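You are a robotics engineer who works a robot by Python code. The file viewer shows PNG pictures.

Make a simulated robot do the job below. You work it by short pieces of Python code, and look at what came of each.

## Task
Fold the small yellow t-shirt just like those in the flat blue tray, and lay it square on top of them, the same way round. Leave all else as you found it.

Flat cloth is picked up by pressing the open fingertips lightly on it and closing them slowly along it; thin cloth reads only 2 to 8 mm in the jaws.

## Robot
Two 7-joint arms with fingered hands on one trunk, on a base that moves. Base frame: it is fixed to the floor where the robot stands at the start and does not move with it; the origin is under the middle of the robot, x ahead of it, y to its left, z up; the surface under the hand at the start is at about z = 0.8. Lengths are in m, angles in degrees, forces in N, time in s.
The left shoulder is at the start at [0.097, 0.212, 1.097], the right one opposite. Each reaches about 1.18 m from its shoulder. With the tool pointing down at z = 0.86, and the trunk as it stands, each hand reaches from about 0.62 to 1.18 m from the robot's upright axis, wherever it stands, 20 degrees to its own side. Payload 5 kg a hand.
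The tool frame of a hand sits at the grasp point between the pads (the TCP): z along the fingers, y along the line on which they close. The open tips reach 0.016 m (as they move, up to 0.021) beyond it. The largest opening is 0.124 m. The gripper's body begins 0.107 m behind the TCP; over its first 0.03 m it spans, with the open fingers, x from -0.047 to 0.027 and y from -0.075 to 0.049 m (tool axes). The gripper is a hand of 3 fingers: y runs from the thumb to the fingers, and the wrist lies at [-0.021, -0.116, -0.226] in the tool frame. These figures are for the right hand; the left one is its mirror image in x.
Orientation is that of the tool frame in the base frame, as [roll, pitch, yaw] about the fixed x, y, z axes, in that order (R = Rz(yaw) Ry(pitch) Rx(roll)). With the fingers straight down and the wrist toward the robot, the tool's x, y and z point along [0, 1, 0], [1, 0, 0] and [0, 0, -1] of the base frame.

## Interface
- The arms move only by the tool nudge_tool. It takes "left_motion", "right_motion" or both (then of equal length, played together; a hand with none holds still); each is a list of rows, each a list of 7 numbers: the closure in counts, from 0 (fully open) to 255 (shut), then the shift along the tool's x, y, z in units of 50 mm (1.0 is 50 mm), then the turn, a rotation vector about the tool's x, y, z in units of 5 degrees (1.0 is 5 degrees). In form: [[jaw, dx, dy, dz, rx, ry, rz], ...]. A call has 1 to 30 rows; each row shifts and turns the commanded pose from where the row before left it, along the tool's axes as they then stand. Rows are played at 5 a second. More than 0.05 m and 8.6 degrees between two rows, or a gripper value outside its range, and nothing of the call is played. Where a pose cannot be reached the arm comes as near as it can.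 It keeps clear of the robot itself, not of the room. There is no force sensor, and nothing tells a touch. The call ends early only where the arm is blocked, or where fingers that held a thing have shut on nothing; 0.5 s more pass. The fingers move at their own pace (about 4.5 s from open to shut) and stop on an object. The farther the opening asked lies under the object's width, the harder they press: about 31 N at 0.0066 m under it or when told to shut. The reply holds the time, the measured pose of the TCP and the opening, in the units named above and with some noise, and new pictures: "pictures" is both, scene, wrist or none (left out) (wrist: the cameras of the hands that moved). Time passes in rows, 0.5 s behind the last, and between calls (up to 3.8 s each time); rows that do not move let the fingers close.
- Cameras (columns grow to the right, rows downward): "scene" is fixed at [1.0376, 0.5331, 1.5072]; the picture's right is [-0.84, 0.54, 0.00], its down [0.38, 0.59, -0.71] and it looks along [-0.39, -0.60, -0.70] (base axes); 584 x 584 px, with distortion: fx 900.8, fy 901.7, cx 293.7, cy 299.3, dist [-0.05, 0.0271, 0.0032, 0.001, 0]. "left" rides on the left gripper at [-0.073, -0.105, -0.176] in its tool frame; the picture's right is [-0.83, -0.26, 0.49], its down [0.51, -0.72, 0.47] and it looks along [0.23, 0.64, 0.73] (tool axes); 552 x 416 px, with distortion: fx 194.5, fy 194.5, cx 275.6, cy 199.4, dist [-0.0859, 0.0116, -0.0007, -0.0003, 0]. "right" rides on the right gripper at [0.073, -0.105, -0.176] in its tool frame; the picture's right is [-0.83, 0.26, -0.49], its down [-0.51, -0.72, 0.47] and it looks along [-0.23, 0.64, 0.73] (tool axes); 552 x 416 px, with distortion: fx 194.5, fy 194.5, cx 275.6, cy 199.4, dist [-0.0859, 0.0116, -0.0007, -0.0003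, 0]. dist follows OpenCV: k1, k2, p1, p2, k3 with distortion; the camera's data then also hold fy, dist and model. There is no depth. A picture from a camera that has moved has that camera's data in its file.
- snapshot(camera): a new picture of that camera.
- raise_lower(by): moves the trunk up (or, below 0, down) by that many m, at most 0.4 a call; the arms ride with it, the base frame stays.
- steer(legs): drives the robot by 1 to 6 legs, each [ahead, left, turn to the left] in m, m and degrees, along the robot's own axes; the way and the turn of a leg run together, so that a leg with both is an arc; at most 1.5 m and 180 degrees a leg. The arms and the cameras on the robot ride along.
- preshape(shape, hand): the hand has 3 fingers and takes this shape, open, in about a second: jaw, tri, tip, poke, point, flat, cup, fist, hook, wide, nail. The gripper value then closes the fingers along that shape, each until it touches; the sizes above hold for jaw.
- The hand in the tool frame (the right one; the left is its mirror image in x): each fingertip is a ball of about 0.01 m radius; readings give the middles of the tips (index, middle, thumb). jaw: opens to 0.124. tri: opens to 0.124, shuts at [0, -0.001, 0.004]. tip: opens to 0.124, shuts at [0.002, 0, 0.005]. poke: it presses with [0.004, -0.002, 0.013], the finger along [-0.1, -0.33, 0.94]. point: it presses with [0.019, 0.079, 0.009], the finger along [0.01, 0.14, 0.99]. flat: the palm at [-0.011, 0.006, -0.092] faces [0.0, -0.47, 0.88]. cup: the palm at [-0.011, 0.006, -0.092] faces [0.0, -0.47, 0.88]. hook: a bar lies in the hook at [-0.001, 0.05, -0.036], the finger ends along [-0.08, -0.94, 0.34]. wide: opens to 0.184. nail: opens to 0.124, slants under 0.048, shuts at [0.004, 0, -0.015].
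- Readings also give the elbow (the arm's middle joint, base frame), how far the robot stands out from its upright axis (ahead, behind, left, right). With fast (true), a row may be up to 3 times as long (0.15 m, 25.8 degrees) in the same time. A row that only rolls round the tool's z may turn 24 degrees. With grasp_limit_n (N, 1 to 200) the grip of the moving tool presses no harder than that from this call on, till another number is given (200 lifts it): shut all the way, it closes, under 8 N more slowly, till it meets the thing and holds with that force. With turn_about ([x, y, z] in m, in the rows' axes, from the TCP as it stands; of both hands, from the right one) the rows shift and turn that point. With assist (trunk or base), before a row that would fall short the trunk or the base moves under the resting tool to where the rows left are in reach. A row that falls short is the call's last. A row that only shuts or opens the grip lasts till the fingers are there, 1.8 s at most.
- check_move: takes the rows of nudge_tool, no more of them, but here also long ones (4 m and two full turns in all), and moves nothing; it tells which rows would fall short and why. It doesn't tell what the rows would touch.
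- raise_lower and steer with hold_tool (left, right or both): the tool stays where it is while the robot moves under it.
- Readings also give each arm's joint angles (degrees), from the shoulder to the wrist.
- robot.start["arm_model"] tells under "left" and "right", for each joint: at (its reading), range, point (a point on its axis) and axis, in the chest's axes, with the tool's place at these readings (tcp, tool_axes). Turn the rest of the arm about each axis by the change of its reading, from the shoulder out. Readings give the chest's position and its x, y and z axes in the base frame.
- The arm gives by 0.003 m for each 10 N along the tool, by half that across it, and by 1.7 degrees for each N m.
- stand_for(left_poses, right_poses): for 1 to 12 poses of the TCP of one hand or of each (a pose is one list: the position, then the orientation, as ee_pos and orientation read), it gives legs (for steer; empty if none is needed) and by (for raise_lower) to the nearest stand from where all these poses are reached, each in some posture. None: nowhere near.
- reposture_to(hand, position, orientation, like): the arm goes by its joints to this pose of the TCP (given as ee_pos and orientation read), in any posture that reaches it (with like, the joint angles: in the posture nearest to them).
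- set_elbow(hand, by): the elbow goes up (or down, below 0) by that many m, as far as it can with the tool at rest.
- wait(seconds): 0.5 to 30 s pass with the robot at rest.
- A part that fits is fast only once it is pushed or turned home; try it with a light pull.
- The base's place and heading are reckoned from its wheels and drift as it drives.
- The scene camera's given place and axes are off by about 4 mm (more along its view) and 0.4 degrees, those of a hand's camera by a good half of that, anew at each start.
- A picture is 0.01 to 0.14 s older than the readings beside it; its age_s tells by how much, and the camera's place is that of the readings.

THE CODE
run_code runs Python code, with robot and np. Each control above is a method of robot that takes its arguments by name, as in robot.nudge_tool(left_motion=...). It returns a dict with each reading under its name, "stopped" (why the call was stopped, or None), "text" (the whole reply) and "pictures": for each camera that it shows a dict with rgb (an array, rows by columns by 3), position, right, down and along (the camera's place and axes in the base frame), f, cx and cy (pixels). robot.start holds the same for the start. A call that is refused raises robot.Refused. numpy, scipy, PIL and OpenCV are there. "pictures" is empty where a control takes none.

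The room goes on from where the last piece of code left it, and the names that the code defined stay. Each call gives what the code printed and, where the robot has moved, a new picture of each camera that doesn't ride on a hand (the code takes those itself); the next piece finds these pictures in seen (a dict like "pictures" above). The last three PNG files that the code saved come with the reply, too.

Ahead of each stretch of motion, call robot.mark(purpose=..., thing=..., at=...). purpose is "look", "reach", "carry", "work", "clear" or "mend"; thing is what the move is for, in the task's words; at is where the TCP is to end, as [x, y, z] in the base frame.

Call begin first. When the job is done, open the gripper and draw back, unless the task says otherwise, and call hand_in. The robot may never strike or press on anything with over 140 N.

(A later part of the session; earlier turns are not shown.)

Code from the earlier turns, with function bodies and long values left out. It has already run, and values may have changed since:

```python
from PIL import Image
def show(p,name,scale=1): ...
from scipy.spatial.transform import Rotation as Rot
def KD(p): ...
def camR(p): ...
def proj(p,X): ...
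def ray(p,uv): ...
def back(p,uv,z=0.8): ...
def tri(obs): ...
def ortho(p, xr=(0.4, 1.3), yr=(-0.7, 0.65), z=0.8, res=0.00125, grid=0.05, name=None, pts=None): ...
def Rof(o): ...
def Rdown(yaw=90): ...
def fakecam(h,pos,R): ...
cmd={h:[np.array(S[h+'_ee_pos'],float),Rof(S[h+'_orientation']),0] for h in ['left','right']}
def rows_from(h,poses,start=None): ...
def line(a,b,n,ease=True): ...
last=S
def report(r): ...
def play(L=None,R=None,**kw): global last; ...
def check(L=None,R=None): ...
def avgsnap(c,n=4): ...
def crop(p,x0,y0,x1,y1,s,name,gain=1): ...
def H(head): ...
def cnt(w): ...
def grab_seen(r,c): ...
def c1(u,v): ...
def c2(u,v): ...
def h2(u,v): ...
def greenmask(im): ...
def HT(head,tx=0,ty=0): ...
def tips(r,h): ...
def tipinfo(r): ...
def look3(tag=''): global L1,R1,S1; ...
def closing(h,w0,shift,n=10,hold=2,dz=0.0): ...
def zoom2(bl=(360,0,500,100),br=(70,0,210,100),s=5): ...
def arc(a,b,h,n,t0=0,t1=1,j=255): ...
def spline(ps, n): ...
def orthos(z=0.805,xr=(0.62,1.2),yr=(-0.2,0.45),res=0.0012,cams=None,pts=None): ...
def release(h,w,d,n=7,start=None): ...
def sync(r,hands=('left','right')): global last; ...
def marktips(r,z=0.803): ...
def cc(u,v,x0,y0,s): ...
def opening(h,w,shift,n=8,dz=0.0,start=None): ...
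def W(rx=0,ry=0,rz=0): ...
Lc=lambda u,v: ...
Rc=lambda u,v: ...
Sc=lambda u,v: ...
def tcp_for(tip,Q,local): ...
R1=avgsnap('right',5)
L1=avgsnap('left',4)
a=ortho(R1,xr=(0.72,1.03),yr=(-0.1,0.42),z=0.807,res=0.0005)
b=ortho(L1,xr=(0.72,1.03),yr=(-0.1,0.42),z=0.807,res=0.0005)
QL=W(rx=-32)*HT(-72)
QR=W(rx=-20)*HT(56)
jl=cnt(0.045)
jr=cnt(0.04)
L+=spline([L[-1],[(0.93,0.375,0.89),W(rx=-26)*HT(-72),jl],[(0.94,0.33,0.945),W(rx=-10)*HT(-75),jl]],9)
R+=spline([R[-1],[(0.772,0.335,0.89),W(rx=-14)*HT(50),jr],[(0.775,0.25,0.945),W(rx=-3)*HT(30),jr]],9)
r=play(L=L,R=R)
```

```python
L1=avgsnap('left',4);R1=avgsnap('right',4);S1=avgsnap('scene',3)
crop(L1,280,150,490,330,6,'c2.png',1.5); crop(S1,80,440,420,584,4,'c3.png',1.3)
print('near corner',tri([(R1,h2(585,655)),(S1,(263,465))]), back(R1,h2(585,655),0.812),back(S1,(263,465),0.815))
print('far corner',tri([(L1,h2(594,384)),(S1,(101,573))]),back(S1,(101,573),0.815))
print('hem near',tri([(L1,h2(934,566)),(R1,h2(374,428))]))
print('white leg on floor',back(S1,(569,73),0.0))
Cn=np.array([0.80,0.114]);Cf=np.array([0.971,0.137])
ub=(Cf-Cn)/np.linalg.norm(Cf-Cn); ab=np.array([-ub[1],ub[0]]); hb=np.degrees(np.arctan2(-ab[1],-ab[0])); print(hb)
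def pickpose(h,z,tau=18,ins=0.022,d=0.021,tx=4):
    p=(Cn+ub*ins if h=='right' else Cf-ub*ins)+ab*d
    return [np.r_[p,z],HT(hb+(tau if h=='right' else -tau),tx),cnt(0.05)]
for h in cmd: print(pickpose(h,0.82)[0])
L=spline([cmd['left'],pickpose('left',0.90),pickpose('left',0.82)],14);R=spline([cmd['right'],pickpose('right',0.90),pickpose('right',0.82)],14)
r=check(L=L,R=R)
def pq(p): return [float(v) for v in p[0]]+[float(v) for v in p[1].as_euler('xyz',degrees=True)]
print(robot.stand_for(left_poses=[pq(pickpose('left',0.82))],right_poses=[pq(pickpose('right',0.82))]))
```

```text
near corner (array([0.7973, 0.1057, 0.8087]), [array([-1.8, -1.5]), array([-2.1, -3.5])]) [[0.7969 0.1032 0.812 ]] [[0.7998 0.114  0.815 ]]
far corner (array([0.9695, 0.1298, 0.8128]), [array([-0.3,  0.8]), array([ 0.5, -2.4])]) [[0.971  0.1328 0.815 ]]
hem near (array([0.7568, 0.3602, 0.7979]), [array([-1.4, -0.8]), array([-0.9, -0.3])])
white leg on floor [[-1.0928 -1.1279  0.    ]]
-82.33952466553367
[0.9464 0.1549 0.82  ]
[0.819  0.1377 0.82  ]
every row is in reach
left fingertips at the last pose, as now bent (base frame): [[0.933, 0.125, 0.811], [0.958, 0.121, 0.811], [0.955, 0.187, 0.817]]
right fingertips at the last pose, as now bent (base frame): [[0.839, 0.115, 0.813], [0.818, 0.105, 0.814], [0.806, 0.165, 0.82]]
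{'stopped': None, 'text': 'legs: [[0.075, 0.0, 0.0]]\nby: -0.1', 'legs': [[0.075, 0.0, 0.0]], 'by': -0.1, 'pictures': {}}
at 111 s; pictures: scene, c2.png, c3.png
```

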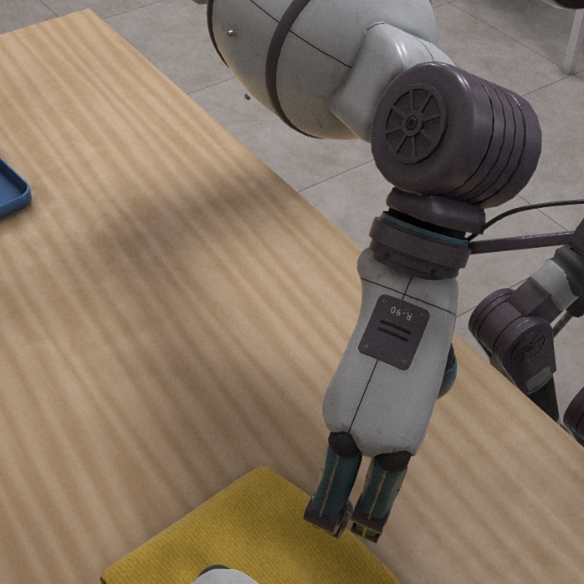

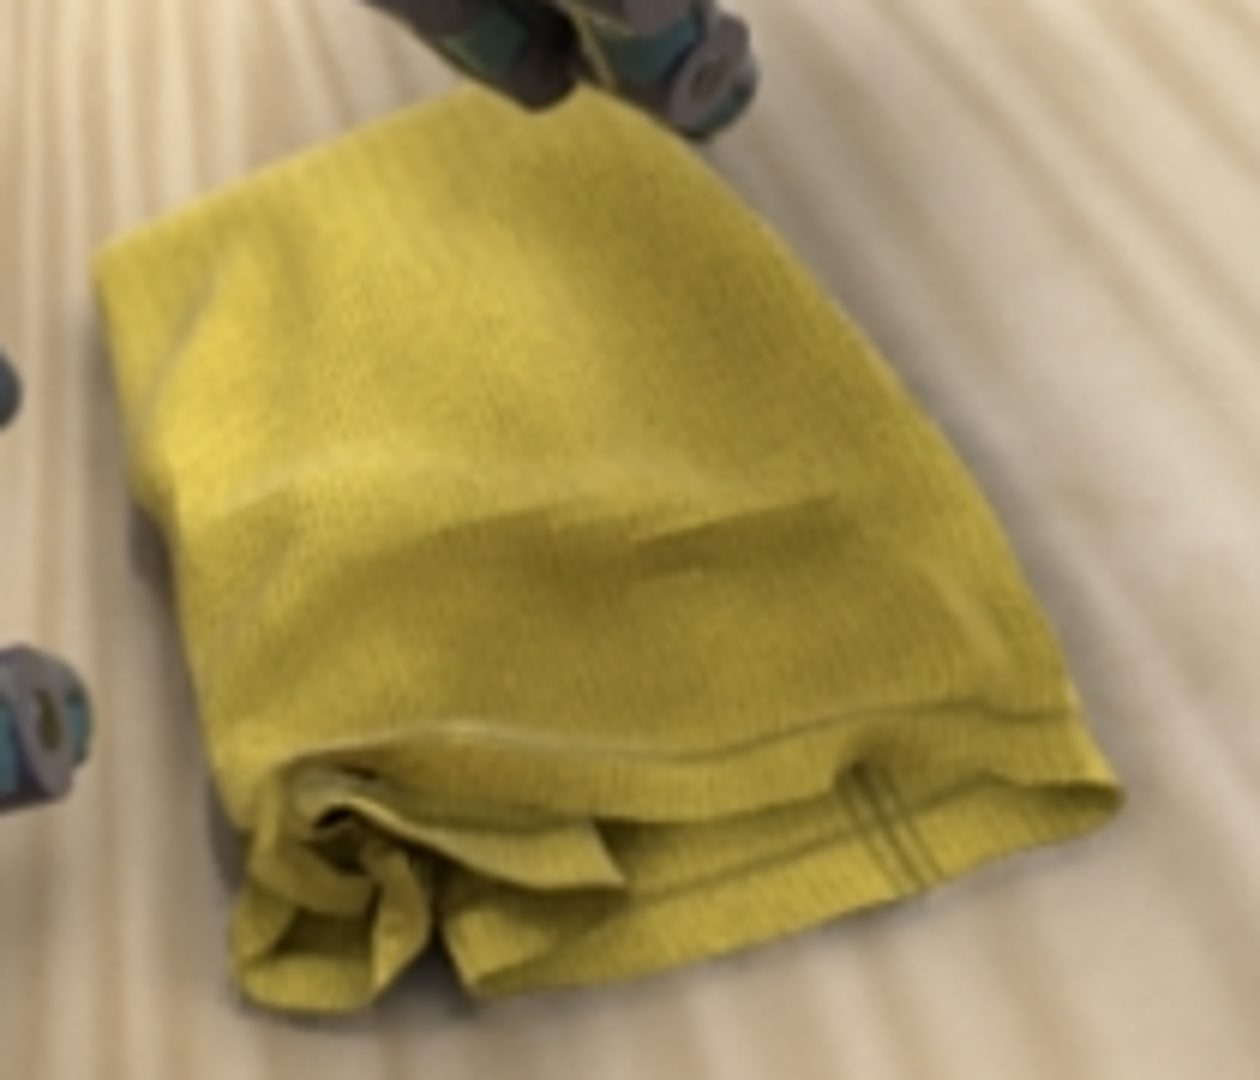

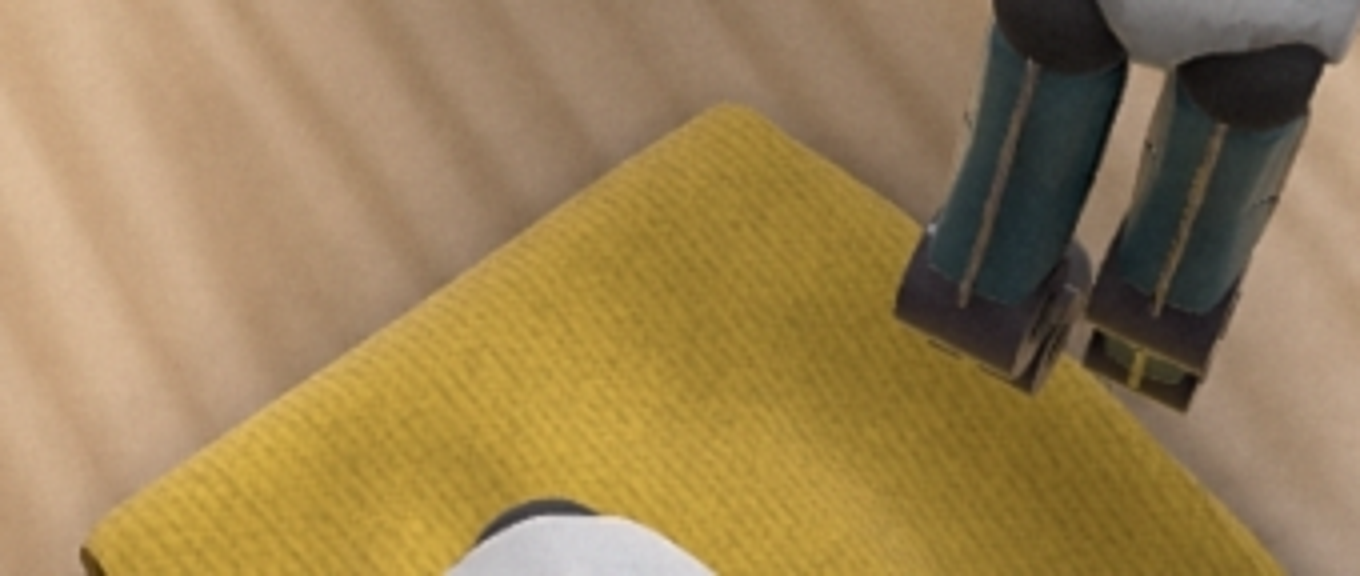

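```python
AM=robot.start['arm_model']
def fk(h,J,r):
    m=AM[h]; pts=np.array(m['point'],float); ax=np.array(m['axis'],float); T=np.eye(4); out=[]; axs=[]
    for i in range(7):
        out.append((T@np.r_[pts[i],1])[:3]); axs.append(T[:3,:3]@ax[i])
        Rm=Rot.from_rotvec(ax[i]/np.linalg.norm(ax[i])*np.radians(J[i]-m['at'][i])).as_matrix(); M=np.eye(4); M[:3,:3]=Rm; M[:3,3]=pts[i]-Rm@pts[i]; T=T@M
    tcp=(T@np.r_[m['tcp'],1])[:3]; Rt=T[:3,:3]@np.array(m['tool_axes']).T
    A=np.array(r['chest axes']).T; c=np.array(r['chest position'])
    return np.array(out)@A.T+c, A@tcp+c, Rot.from_matrix(A@Rt)
for h in cmd:
    o,t,Rr=fk(h,last[h+'_joint angles'],last); print(h,o,t,Rr.as_euler('xyz',degrees=True))
from scipy.optimize import least_squares
def ik(h,pose,J0,r,ez=None):
    def f(J):
        o,t,Rr=fk(h,J,r); e=[*(t-pose[0])*100,*(Rr.inv()*pose[1]).as_rotvec()*20,*((J-J0)*0.0005)]
        if ez is not None: e.append((o[3][2]-ez)*10)
        return e
    s=least_squares(f,np.array(J0,float)); return s.x
def caps(h,J,r):
    o,t,Rr=fk(h,J,r); sx=1 if h=='right' else -1
    el,wr=o[3],o[5]; P_=lambda v:t+Rr.apply([v[0]*sx,v[1],v[2]])
    return {'upper':(o[1],el,0.07),'fore':(el,wr,0.055),'bulge':(el+(wr-el)*0.48,el+(wr-el)*0.62,0.085),'wrist':(wr,wr,0.068),'hand':(wr,P_((-0.005,0.02,-0.09)),0.035),'fing':(P_((-0.005,0.04,-0.08)),t,0.025),'cam':(P_((0.073,-0.105,-0.176)),P_((0.075,-0.112,-0.185)),0.02)}
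def segd(a,b,c,d):
    s=np.linspace(0,1,21)[:,None]; A=a+(b-a)*s; B=c+(d-c)*s
    return np.min(np.linalg.norm(A[:,None]-B[None],axis=2))
def clear(JL,JR,r):
    a=caps('left',JL,r);b=caps('right',JR,r)
    return sorted([(round(segd(u[0],u[1],v[0],v[1])-u[2]-v[2],3),k,l) for k,u in a.items() for l,v in b.items()])[:4]
for ezl in (0.98,1.1,1.2,1.28):
  for ezr in (1.15,):
    JL=ik('left',pickpose('left',0.82),last['left_joint angles'],last,ezl); JR=ik('right',pickpose('right',0.82),last['right_joint angles'],last,ezr)
    print(ezl,ezr,JL.round(),JR.round(),fk('left',JL,last)[0][3],clear(JL,JR,last))
print('test collide'); r=check(L=[[(0.85,0.15,0.9),H(0),0]],R=[[(0.85,0.13,0.9),H(0),0]])
```

```text
left [[0.1577 0.1275 1.0981]
 [0.1579 0.2113 1.0981]
 [0.2576 0.3083 1.063 ]
 [0.5146 0.5169 1.0002]
 [0.6557 0.5268 1.0354]
 [0.9319 0.4847 1.1455]
 [0.9405 0.4458 1.1077]] [0.9413 0.3304 0.9434] [170.4628   2.6323  14.9151]
right [[ 0.157  -0.1284  1.098 ]
 [ 0.1568 -0.2121  1.098 ]
 [ 0.2966 -0.2357  1.1202]
 [ 0.6289 -0.2552  1.1724]
 [ 0.6712 -0.1158  1.177 ]
 [ 0.6862  0.1841  1.1751]
 [ 0.7148  0.1984  1.1304]] [0.7756 0.2489 0.946 ] [-178.5085    2.508   120.0376]
0.98 1.15 [107.  28. -58.  61.  96. -92. -71.] [ 133.    2. -105.   82. -100.  103.  -37.] [0.5787 0.4093 0.98  ] [(np.float64(-0.051), 'bulge', 'cam'), (np.float64(-0.036), 'bulge', 'wrist'), (np.float64(-0.028), 'fore', 'cam'), (np.float64(-0.023), 'bulge', 'fore')]
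1.1 1.15 [127.  32. -98.  61. 127. -74. -78.] [ 133.    2. -105.   82. -100.  103.  -37.] [0.5842 0.4315 1.0999] [(np.float64(-0.029), 'bulge', 'wrist'), (np.float64(-0.021), 'bulge', 'cam'), (np.float64(-0.016), 'bulge', 'fore'), (np.float64(-0.001), 'fore', 'cam')]
1.2 1.15 [ 142.   25. -133.   61.  158.  -65.  -91.] [ 133.    2. -105.   82. -100.  103.  -37.] [0.5915 0.3897 1.1998] [(np.float64(-0.027), 'bulge', 'wrist'), (np.float64(-0.014), 'bulge', 'fore'), (np.float64(0.001), 'bulge', 'cam'), (np.float64(0.003), 'fore', 'wrist')]
1.28 1.15 [ 152.    4. -179.   61.  212.  -67. -119.] [ 133.    2. -105.   82. -100.  103.  -37.] [0.6024 0.2419 1.2762] [(np.float64(-0.035), 'bulge', 'wrist'), (np.float64(-0.022), 'bulge', 'fore'), (np.float64(-0.005), 'fore', 'wrist'), (np.float64(-0.002), 'bulge', 'hand')]
test collide
left hand would fall short: row 1 (row 1: the arm would meet the other arm; short by 0.061 m and 23.0 degrees; the last pose is in reach with the trunk moved by 0.1 m; with assist the robot looks for a place from which the rows are in reach)
left fingertips at the last pose, as now bent (base frame): [[0.883, 0.141, 0.893], [0.883, 0.166, 0.893], [0.818, 0.151, 0.895]]
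right fingertips at the last pose, as now bent (base frame): [[0.88, 0.138, 0.895], [0.88, 0.115, 0.895], [0.82, 0.13, 0.897]]
at 111 s; pictures: scene
```

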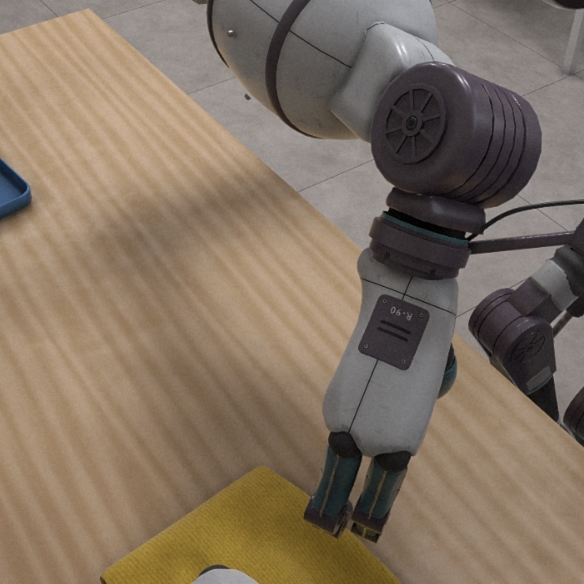

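```python
def rb(x,y,th,dz=0):
    Rz=Rot.from_euler('z',th,degrees=True)
    return {'chest position':np.array([x,y,0])+Rz.apply([0.0798,0,1.109+dz]),'chest axes':Rz.apply(np.array(robot.start['chest axes']))}
def evalp(pl,pr,r_,ezl=1.0,ezr=1.08,J0=None):
    JL=ik('left',pl,(J0 or [last['left_joint angles']])[0],r_,ezl); JR=ik('right',pr,J0[1] if J0 else last['right_joint angles'],r_,ezr)
    el=fk('left',JL,r_);er=fk('right',JR,r_)
    return JL,JR,'JL %s JR %s elL %s elR %s err %.3f %.3f %s'%(JL.round(),JR.round(),el[0][3].round(2),er[0][3].round(2),np.linalg.norm(el[1]-pl[0]),np.linalg.norm(er[1]-pr[0]),[(float(a),b,c) for a,b,c in clear(JL,JR,r_)[:2]])
for b in [(0.06,0,0),(0.16,0,0),(0.12,0.15,-10),(0.12,0.25,-10),(0.12,0.25,-25),(0.15,0.3,0),(0.15,0.35,-25),(0.15,0.15,0)]:
    for tau in (18,28):
        pl=pickpose('left',0.82,tau=18);pr=pickpose('right',0.82,tau=tau)
        print(b,tau,evalp(pl,pr,rb(*b))[2])
```

```text
(0.06, 0, 0) 18 JL [111.  29. -65.  60. 101. -88. -72.] JR [ 124.    4.  -93.   82. -112.  113.  -41.] elL [0.58 0.42 1.  ] elR [ 0.64 -0.21  1.08] err 0.000 0.000 [(-0.046, 'bulge', 'cam'), (-0.035, 'bulge', 'wrist')]
(0.06, 0, 0) 28 JL [111.  29. -65.  60. 101. -88. -72.] JR [ 124.    6.  -93.   86. -116.  110.  -49.] elL [0.58 0.42 1.  ] elR [ 0.64 -0.22  1.08] err 0.000 0.000 [(-0.049, 'bulge', 'cam'), (-0.02, 'fore', 'cam')]
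(0.16, 0, 0) 18 JL [109.  41. -69.  84. 105. -82. -61.] JR [ 124.    6.  -93.   97. -106.  117.  -27.] elL [0.63 0.5  1.  ] elR [ 0.74 -0.22  1.08] err 0.000 0.000 [(-0.016, 'bulge', 'cam'), (0.003, 'fore', 'cam')]
(0.16, 0, 0) 28 JL [109.  41. -69.  84. 105. -82. -61.] JR [ 124.    7.  -93.  101. -111.  114.  -36.] elL [0.63 0.5  1.  ] elR [ 0.73 -0.24  1.08] err 0.000 0.000 [(-0.015, 'bulge', 'cam'), (0.012, 'fore', 'cam')]
(0.12, 0.15, -10) 18 JL [109.  40. -69.  82. 102. -77. -53.] JR [ 124.   10.  -93.   99. -113.  113.  -40.] elL [0.67 0.56 1.  ] elR [ 0.64 -0.21  1.08] err 0.000 0.000 [(0.005, 'bulge', 'cam'), (0.007, 'cam', 'cam')]
(0.12, 0.15, -10) 28 JL [109.  40. -69.  82. 102. -77. -53.] JR [ 124.   12.  -93.  102. -117.  110.  -49.] elL [0.67 0.56 1.  ] elR [ 0.63 -0.22  1.08] err 0.000 0.000 [(0.009, 'bulge', 'cam'), (0.027, 'cam', 'cam')]
(0.12, 0.25, -10) 18 JL [111.  31. -71.  78.  99. -75. -48.] JR [ 124.   22.  -93.  106. -115.  111.  -45.] elL [0.7  0.58 1.  ] elR [ 0.6  -0.2   1.08] err 0.000 0.000 [(0.007, 'cam', 'cam'), (0.018, 'bulge', 'cam')]
(0.12, 0.25, -10) 28 JL [111.  31. -71.  78.  99. -75. -48.] JR [ 124.   24.  -93.  109. -119.  107.  -54.] elL [0.7  0.58 1.  ] elR [ 0.6  -0.21  1.08] err 0.000 0.000 [(0.023, 'bulge', 'cam'), (0.027, 'cam', 'cam')]
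(0.12, 0.25, -25) 18 JL [105.  53. -65.  89. 100. -74. -44.] JR [ 124.    3.  -93.   96. -117.  108.  -51.] elL [0.72 0.6  1.  ] elR [ 0.56 -0.18  1.08] err 0.000 0.000 [(0.007, 'cam', 'cam'), (0.027, 'bulge', 'cam')]
(0.12, 0.25, -25) 28 JL [105.  53. -65.  89. 100. -74. -44.] JR [ 124.    5.  -93.   99. -120.  104.  -60.] elL [0.72 0.6  1.  ] elR [ 0.55 -0.19  1.08] err 0.000 0.000 [(0.027, 'cam', 'cam'), (0.033, 'bulge', 'cam')]
(0.15, 0.3, 0) 18 JL [113.  14. -74.  72.  97. -75. -46.] JR [ 123.   42.  -93.  119. -115.  112.  -42.] elL [0.71 0.59 1.  ] elR [ 0.63 -0.2   1.08] err 0.000 0.000 [(0.007, 'cam', 'cam'), (0.022, 'bulge', 'cam')]
(0.15, 0.3, 0) 28 JL [113.  14. -74.  72.  97. -75. -46.] JR [ 123.   44.  -93.  122. -119.  109.  -51.] elL [0.71 0.59 1.  ] elR [ 0.62 -0.22  1.08] err 0.000 0.000 [(0.027, 'cam', 'cam'), (0.028, 'bulge', 'cam')]
(0.15, 0.35, -25) 18 JL [108.  45. -69.  89.  96. -71. -36.] JR [ 124.   15.  -93.  105. -119.  107.  -54.] elL [0.78 0.64 1.  ] elR [ 0.54 -0.16  1.08] err 0.000 0.000 [(0.007, 'cam', 'cam'), (0.047, 'bulge', 'cam')]
(0.15, 0.35, -25) 28 JL [108.  45. -69.  89.  96. -71. -36.] JR [ 124.   17.  -93.  107. -122.  103.  -63.] elL [0.78 0.64 1.  ] elR [ 0.53 -0.18  1.08] err 0.000 0.000 [(0.027, 'cam', 'cam'), (0.047, 'hand', 'hand')]
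(0.15, 0.15, 0) 18 JL [111.  28. -73.  80. 102. -77. -52.] JR [ 124.   24.  -93.  111. -110.  115.  -32.] elL [0.67 0.56 1.  ] elR [ 0.7  -0.22  1.08] err 0.000 0.000 [(0.007, 'bulge', 'cam'), (0.007, 'cam', 'cam')]
(0.15, 0.15, 0) 28 JL [111.  28. -73.  80. 102. -77. -52.] JR [ 124.   25.  -93.  113. -114.  113.  -41.] elL [0.67 0.56 1.  ] elR [ 0.69 -0.23  1.08] err 0.000 0.000 [(0.011, 'bulge', 'cam'), (0.027, 'cam', 'cam')]
at 111 s; pictures: none, as the robot has not moved
```

```python
robot.mark(purpose="reach",thing="the folded end of the yellow t-shirt",at=[0.946,0.155,0.82])
r=robot.steer(legs=[[0.008,0.277,-20]]); sync(r); print(r['text'][:200])
look3(); orthos(z=0.815,pts=[Cn,Cf])
```

```text
left [1.0565, 0.282, 0.9442] [170.4, 2.7, -5.1] w 0.0434 err mm [0. 0. 0.] J [106.1, 42.7, -42.8, 63.0, 103.0, -90.5, -56.6] elb [0.7202, 0.6041, 0.9999]
right [0.8731, 0.2633, 0.9461] [-178.5, 2.6, 100.1] w 0.0398 err mm [0. 0. 0.] J [134.6, 9.2, -90.8, 96.6, -113.0, 73.2, -118.8] elb [0.564, -0.1599, 1.172]
t 114.5 stopped None chest [0.1916, 0.2452, 1.1094] base [0.1186, 0.2737, -20.2]
time_s: 114.5
left_ee_pos: [1.0565, 0.282, 0.9442]
left_orientation: [170.4, 2.7, -5.1]
left_width: 0.0434
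left_shape: jaw
left_fingertips: [[-0.0086, 0.0319, 0.0053], [0.0158, 0.0326, 0.0051], [0.000
at 115 s; pictures: scene, l.png, r.png, c1.png
```

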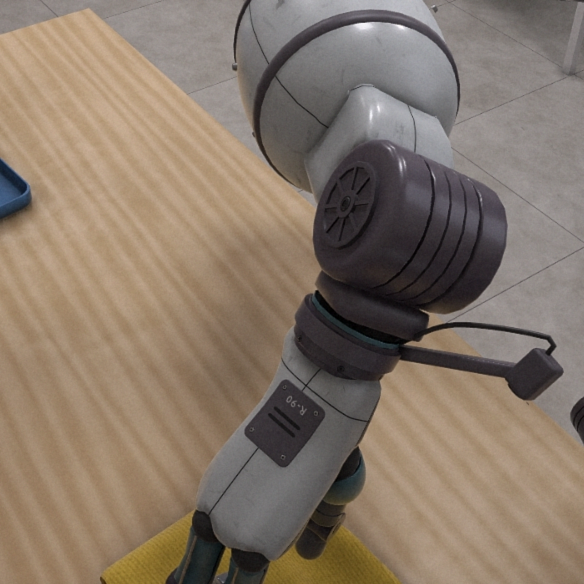

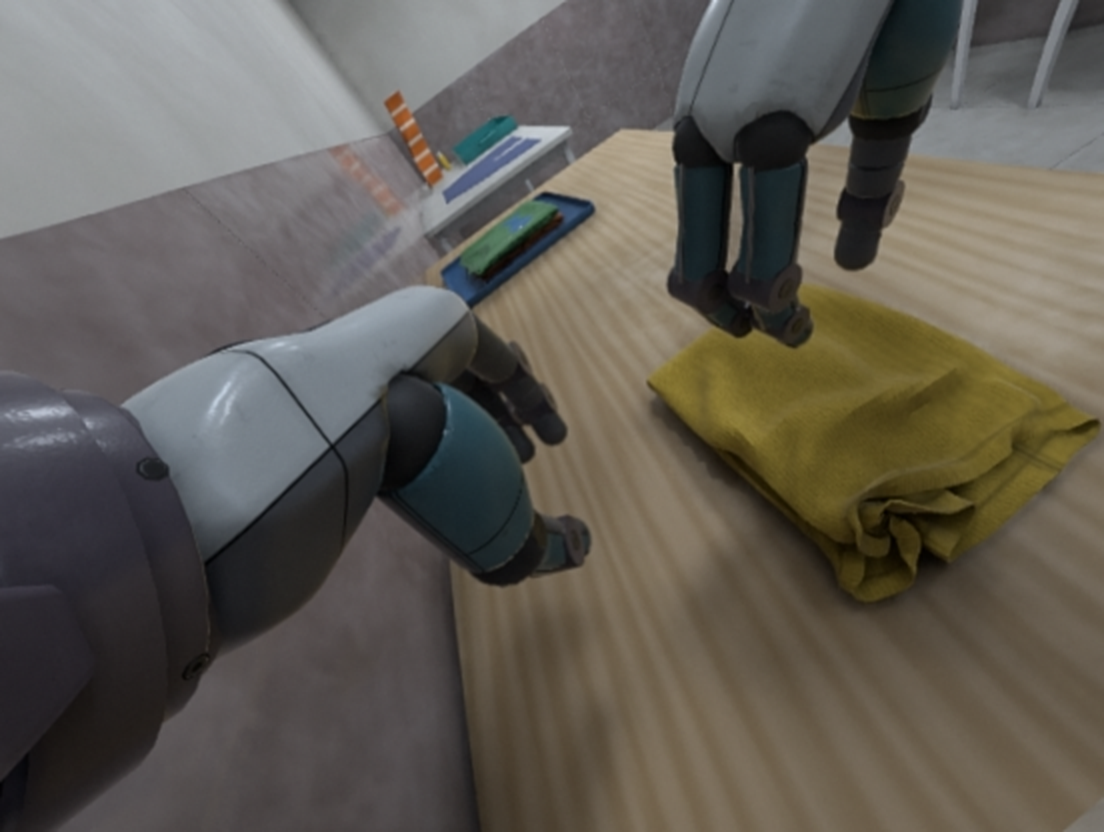

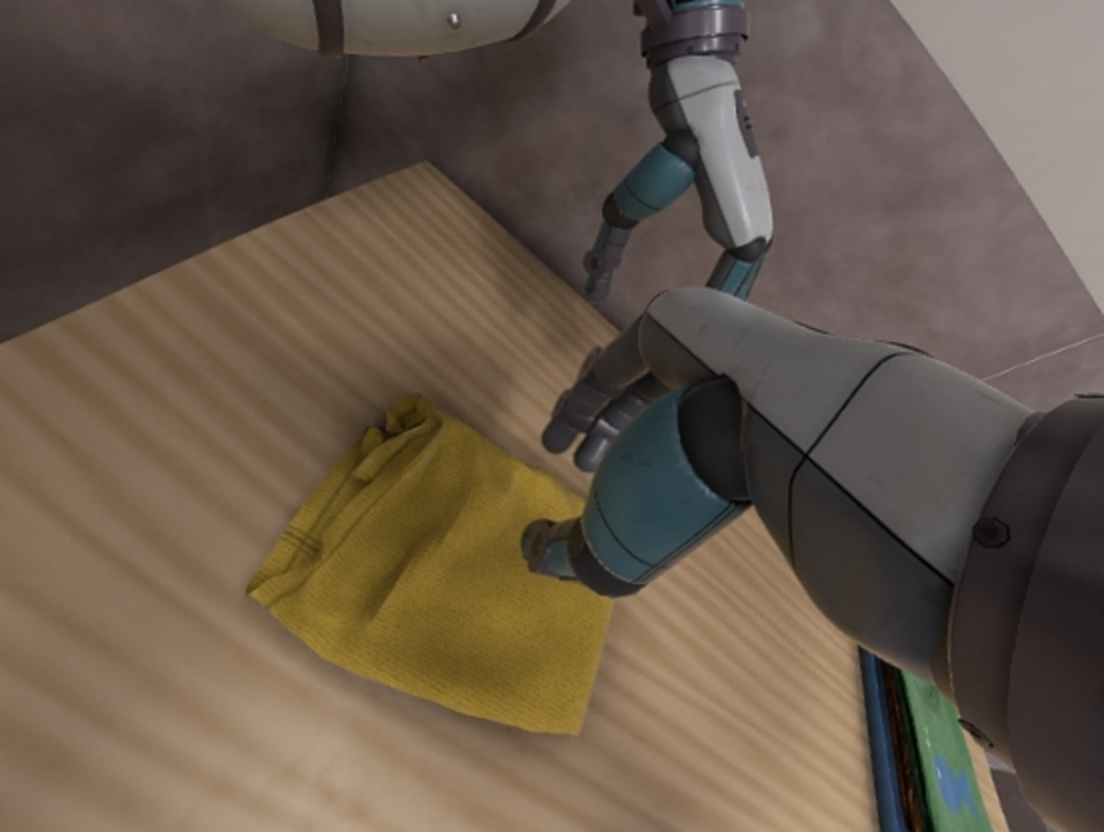

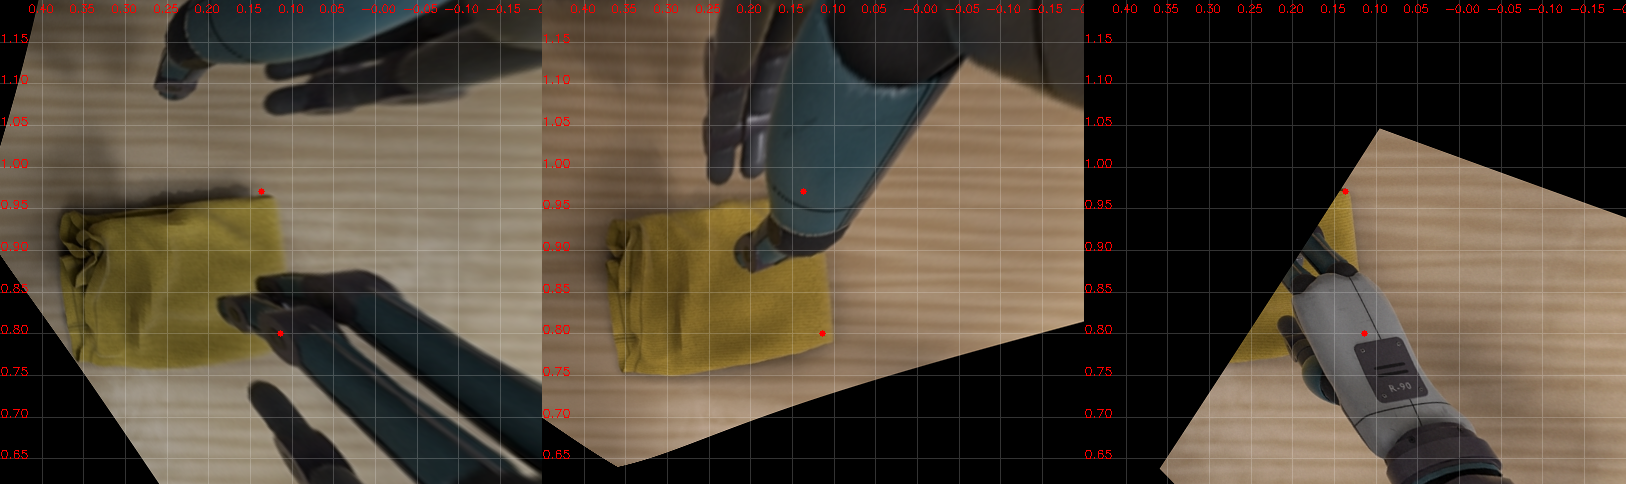

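```python
Cn=np.array([0.791,0.102]);Cf=np.array([0.966,0.124])
ub=(Cf-Cn)/np.linalg.norm(Cf-Cn); ab=np.array([-ub[1],ub[0]]); hb=np.degrees(np.arctan2(-ab[1],-ab[0])); print(hb)
pl=lambda z:pickpose('left',z,tau=18,ins=0.021); pr=lambda z:pickpose('right',z,tau=24,ins=0.022)
L=spline([cmd['left'],[(0.985,0.17,0.915),HT(-100,2),cnt(0.05)],pl(0.862)],16);R=spline([cmd['right'],[(0.825,0.155,0.915),HT(-42,2),cnt(0.05)],pr(0.862)],16)
r=check(L=L+[pl(0.817)],R=R+[pr(0.817)])
JL,JR=last['left_joint angles'],last['right_joint angles']
for i in (3,7,11,15):
    JL,JR,t=evalp(L[i],R[i],last,1.0,1.16,J0=[JL,JR]); print(i,t)
if r['text'].startswith('every row'):
    r=play(L=L,R=R); print(clear(r['left_joint angles'],r['right_joint angles'],r)); look3(); marktips(r,0.815)
```

```text
-82.83469126708408
every row is in reach
left fingertips at the last pose, as now bent (base frame): [[0.928, 0.112, 0.809], [0.953, 0.108, 0.809], [0.95, 0.174, 0.815]]
right fingertips at the last pose, as now bent (base frame): [[0.833, 0.105, 0.81], [0.813, 0.093, 0.81], [0.795, 0.152, 0.816]]
3 JL [107.  41. -46.  68. 101. -89. -53.] JR [ 133.   12.  -89.  101. -117.   83. -104.] elL [0.72 0.59 1.  ] elR [ 0.56 -0.18  1.16] err 0.000 0.000 [(0.085, 'hand', 'fing'), (0.092, 'fing', 'fing')]
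7 JL [108.  40. -51.  74.  97. -87. -48.] JR [ 133.   13.  -91.  104. -117.   95.  -82.] elL [0.73 0.58 1.  ] elR [ 0.55 -0.19  1.16] err 0.000 0.000 [(0.076, 'bulge', 'cam'), (0.077, 'hand', 'fing')]
11 JL [108.  40. -57.  80.  96. -84. -44.] JR [ 133.   14.  -95.  104. -113.  102.  -63.] elL [0.73 0.57 1.  ] elR [ 0.55 -0.2   1.16] err 0.000 0.000 [(0.039, 'bulge', 'cam'), (0.062, 'cam', 'cam')]
15 JL [108.  41. -63.  84.  97. -79. -42.] JR [ 134.   14.  -99.  103. -110.  101.  -53.] elL [0.73 0.58 1.  ] elR [ 0.55 -0.19  1.16] err 0.000 0.000 [(0.024, 'cam', 'cam'), (0.03, 'bulge', 'cam')]
left [0.9426, 0.1422, 0.8619] [-176.2, -0.1, -10.8] w 0.0493 err mm [ 0.1 -0.  -0.1] J [102.0, 38.3, -52.3, 84.4, 90.9, -84.8, -41.6] elb [0.722, 0.569, 0.9601]
right [0.8104, 0.1262, 0.8617] [-175.8, 0.0, 31.2] w 0.049 err mm [ 0.2  0.6 -0.3] J [136.3, 13.2, -101.9, 103.5, -107.9, 98.8, -52.4] elb [0.547, -0.1901, 1.1778]
t 118.3 stopped None chest [0.1924, 0.2459, 1.1092] base [0.1188, 0.2739, -20.2]
[(np.float64(0.023), 'cam', 'cam'), (np.float64(0.024), 'bulge', 'cam'), (np.float64(0.042), 'fore', 'cam'), (np.float64(0.054), 'hand', 'hand')]
at 118 s; pictures: scene, l.png, r.png, c1.png
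```

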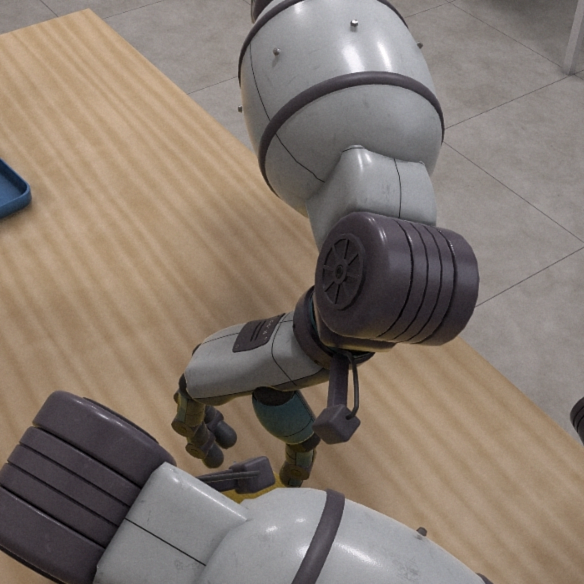

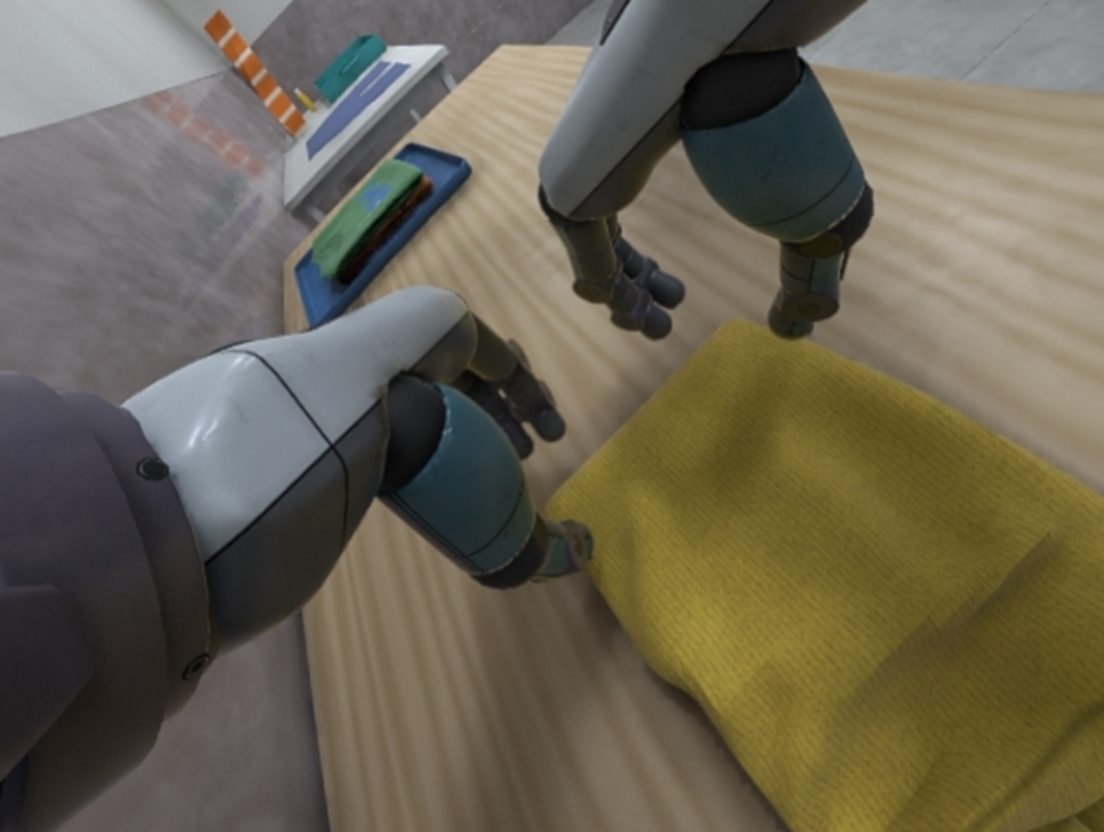

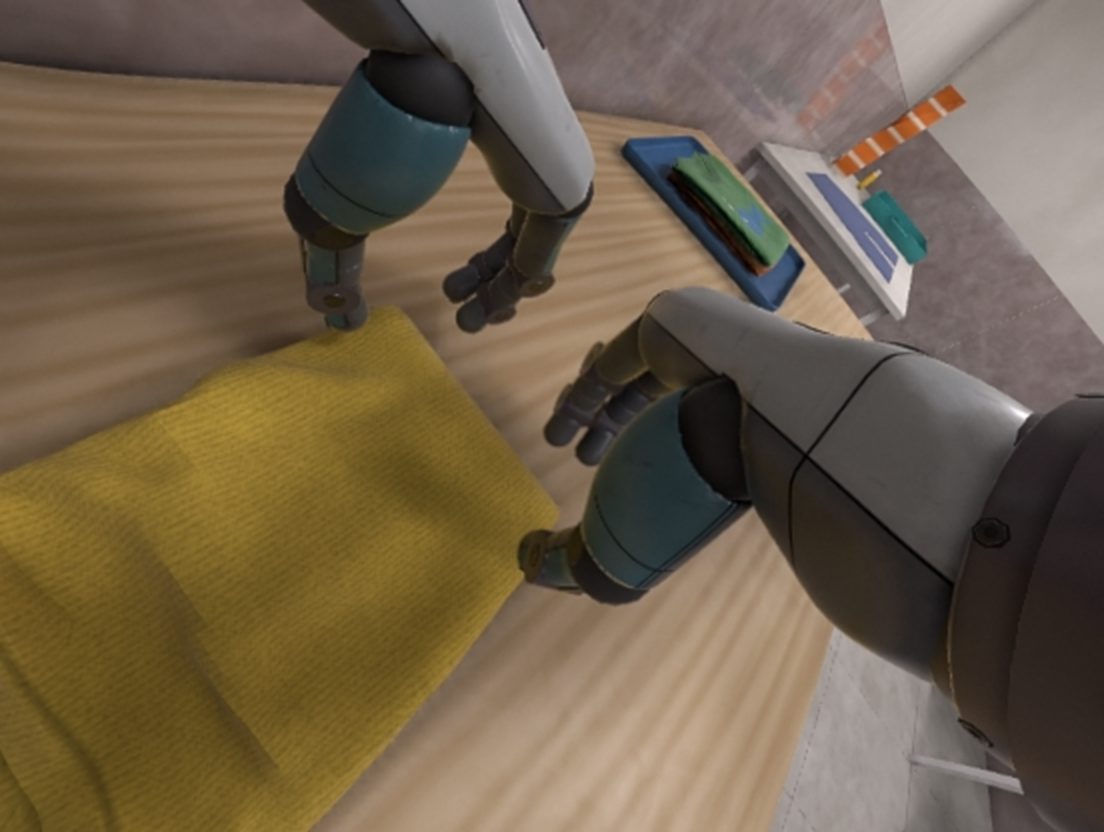

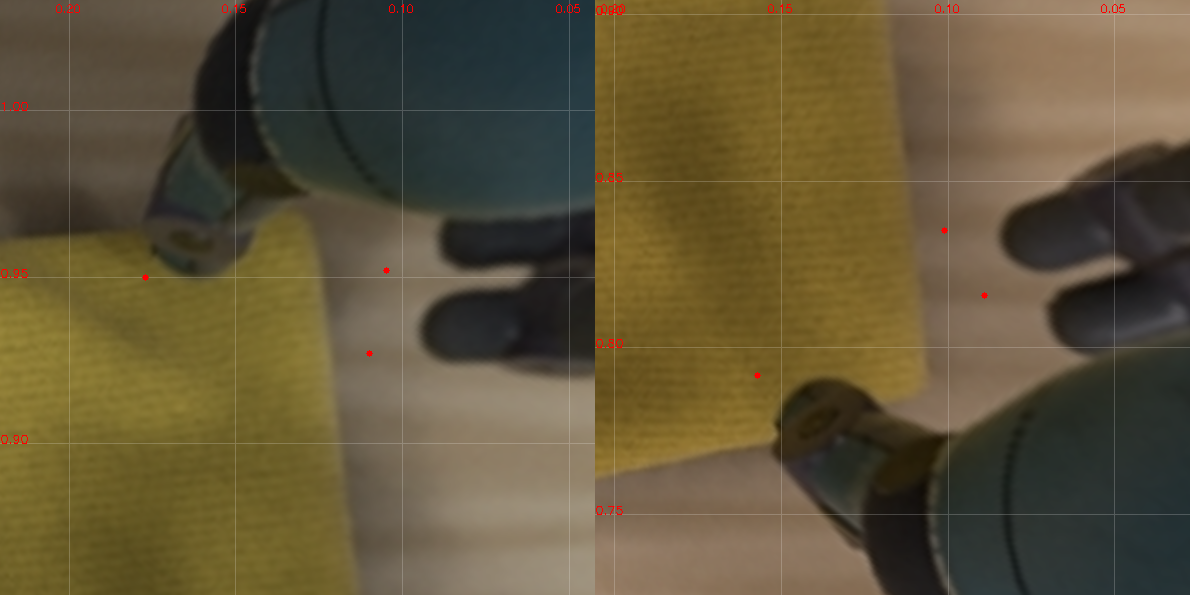

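```python
pl=lambda z:pickpose('left',z,tau=18,ins=0.021,d=0.026); pr=lambda z:pickpose('right',z,tau=24,ins=0.022,d=0.028)
r=play(L=spline([cmd['left'],pl(0.84),pl(0.816)],7),R=spline([cmd['right'],pr(0.84),pr(0.815)],7)); tipinfo(r)
lag={h:r[h+'_ee_pos'][2]-cmd[h][0][2] for h in cmd}; print(lag)
if all(0.0025<v<0.008 for v in lag.values()):
    r=play(L=closing('left',0.05,-0.015,n=11,dz=0.0),R=closing('right',0.05,-0.015,n=11,dz=0.0)); tipinfo(r)
look3()
```

```text
left [0.9417, 0.1469, 0.819] [-175.9, -0.1, -10.9] w 0.0498 err mm [-0.2 -0.3  3. ] J [98.7, 38.6, -52.5, 84.4, 89.4, -82.5, -43.5] elb [0.7131, 0.5751, 0.9401]
right [0.8098, 0.1333, 0.8172] [-175.9, -0.1, 31.2] w 0.0493 err mm [0.5 0.8 2.2] J [133.2, 12.0, -104.1, 102.9, -110.9, 97.2, -50.3] elb [0.5548, -0.1819, 1.1521]
t 120.1 stopped None chest [0.1912, 0.2458, 1.1093] base [0.1187, 0.2739, -20.2]
   left tool [[-0.0092, 0.0352, 0.0049], [0.0163, 0.0354, 0.0054], [-0.0001, -0.0359, 0.0028]] z [0.8116 0.8111 0.8188]
   right tool [[0.0083, 0.0347, 0.0052], [-0.0148, 0.0351, 0.0054], [0.0, -0.0361, 0.0028]] z [0.8095 0.8093 0.817 ]
{'left': np.float64(0.0030000000000000027), 'right': np.float64(0.0022000000000000908)}
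at 120 s; pictures: scene, l.png, r.png
```

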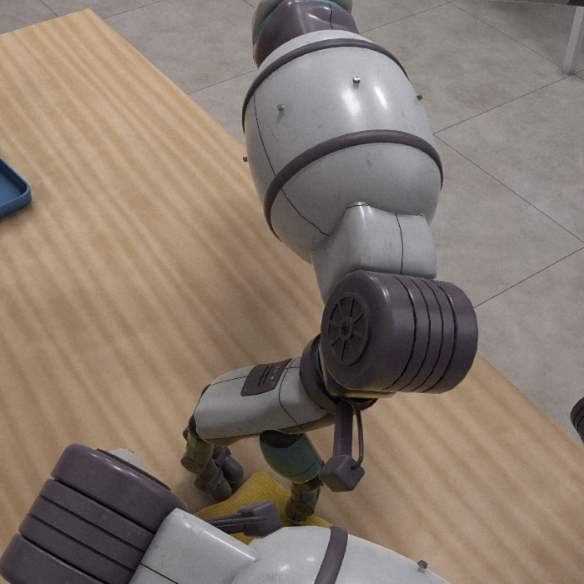

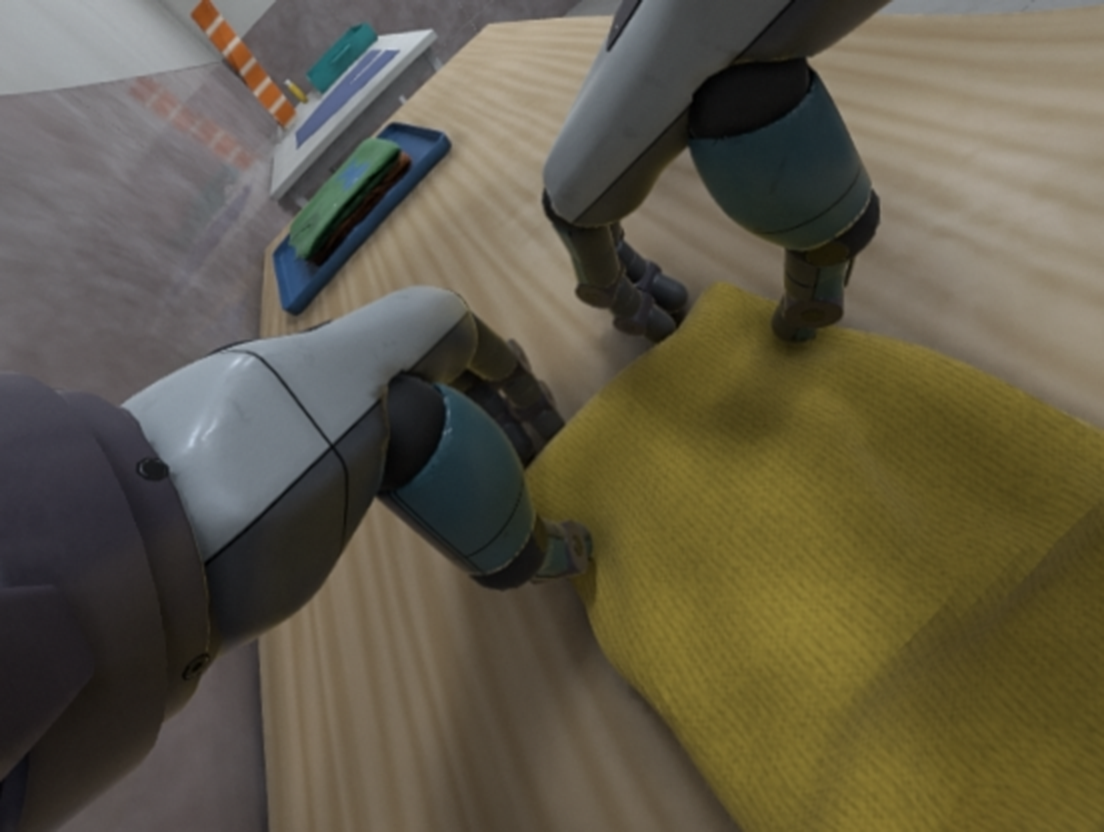

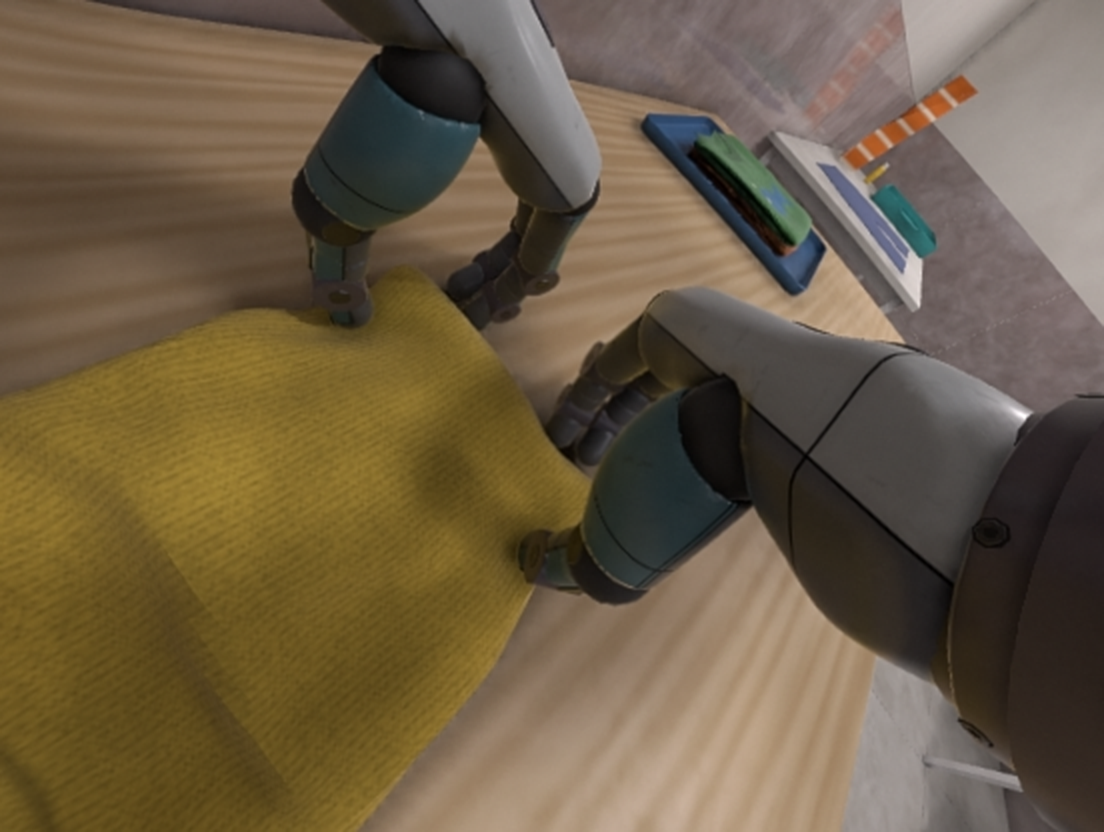

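```python
a=pickpose('left',0.8145,tau=18,ins=0.021,d=0.026,tx=1.5); b=pickpose('right',0.8128,tau=24,ins=0.022,d=0.028,tx=1.5)
L0=line(cmd['left'],a,2);R0=line(cmd['right'],b,2)
sv=dict(cmd); cmd['left']=a;cmd['right']=b
L=L0+closing('left',0.05,-0.015,n=11,dz=0.0);R=R0+closing('right',0.05,-0.015,n=11,dz=0.0)
cmd.update(sv)
r=play(L=L,R=R); tipinfo(r); look3()
```

```text
left [0.9444, 0.1613, 0.8185] [-178.5, -0.2, -10.8] w 0.012 err mm [-0.3 -0.6  4. ] J [97.1, 40.3, -50.6, 84.8, 91.4, -81.5, -45.5] elb [0.706, 0.59, 0.935]
right [0.8021, 0.1462, 0.8155] [-178.5, -0.1, 31.1] w 0.0104 err mm [0.5 0.8 2.7] J [133.4, 9.9, -104.8, 103.9, -111.9, 99.2, -47.6] elb [0.563, -0.167, 1.154]
t 123.2 stopped None chest [0.1912, 0.2456, 1.1092] base [0.1187, 0.2739, -20.2]
   left tool [[-0.0101, 0.0147, 0.0048], [0.0147, 0.0152, 0.0031], [-0.0027, -0.0077, 0.0004]] z [0.8133 0.8151 0.8183]
   right tool [[0.0081, 0.0168, 0.005], [-0.0154, 0.0131, 0.0039], [0.0021, -0.0066, 0.0007]] z [0.8101 0.8112 0.815 ]
at 124 s; pictures: scene, l.png, r.png
```

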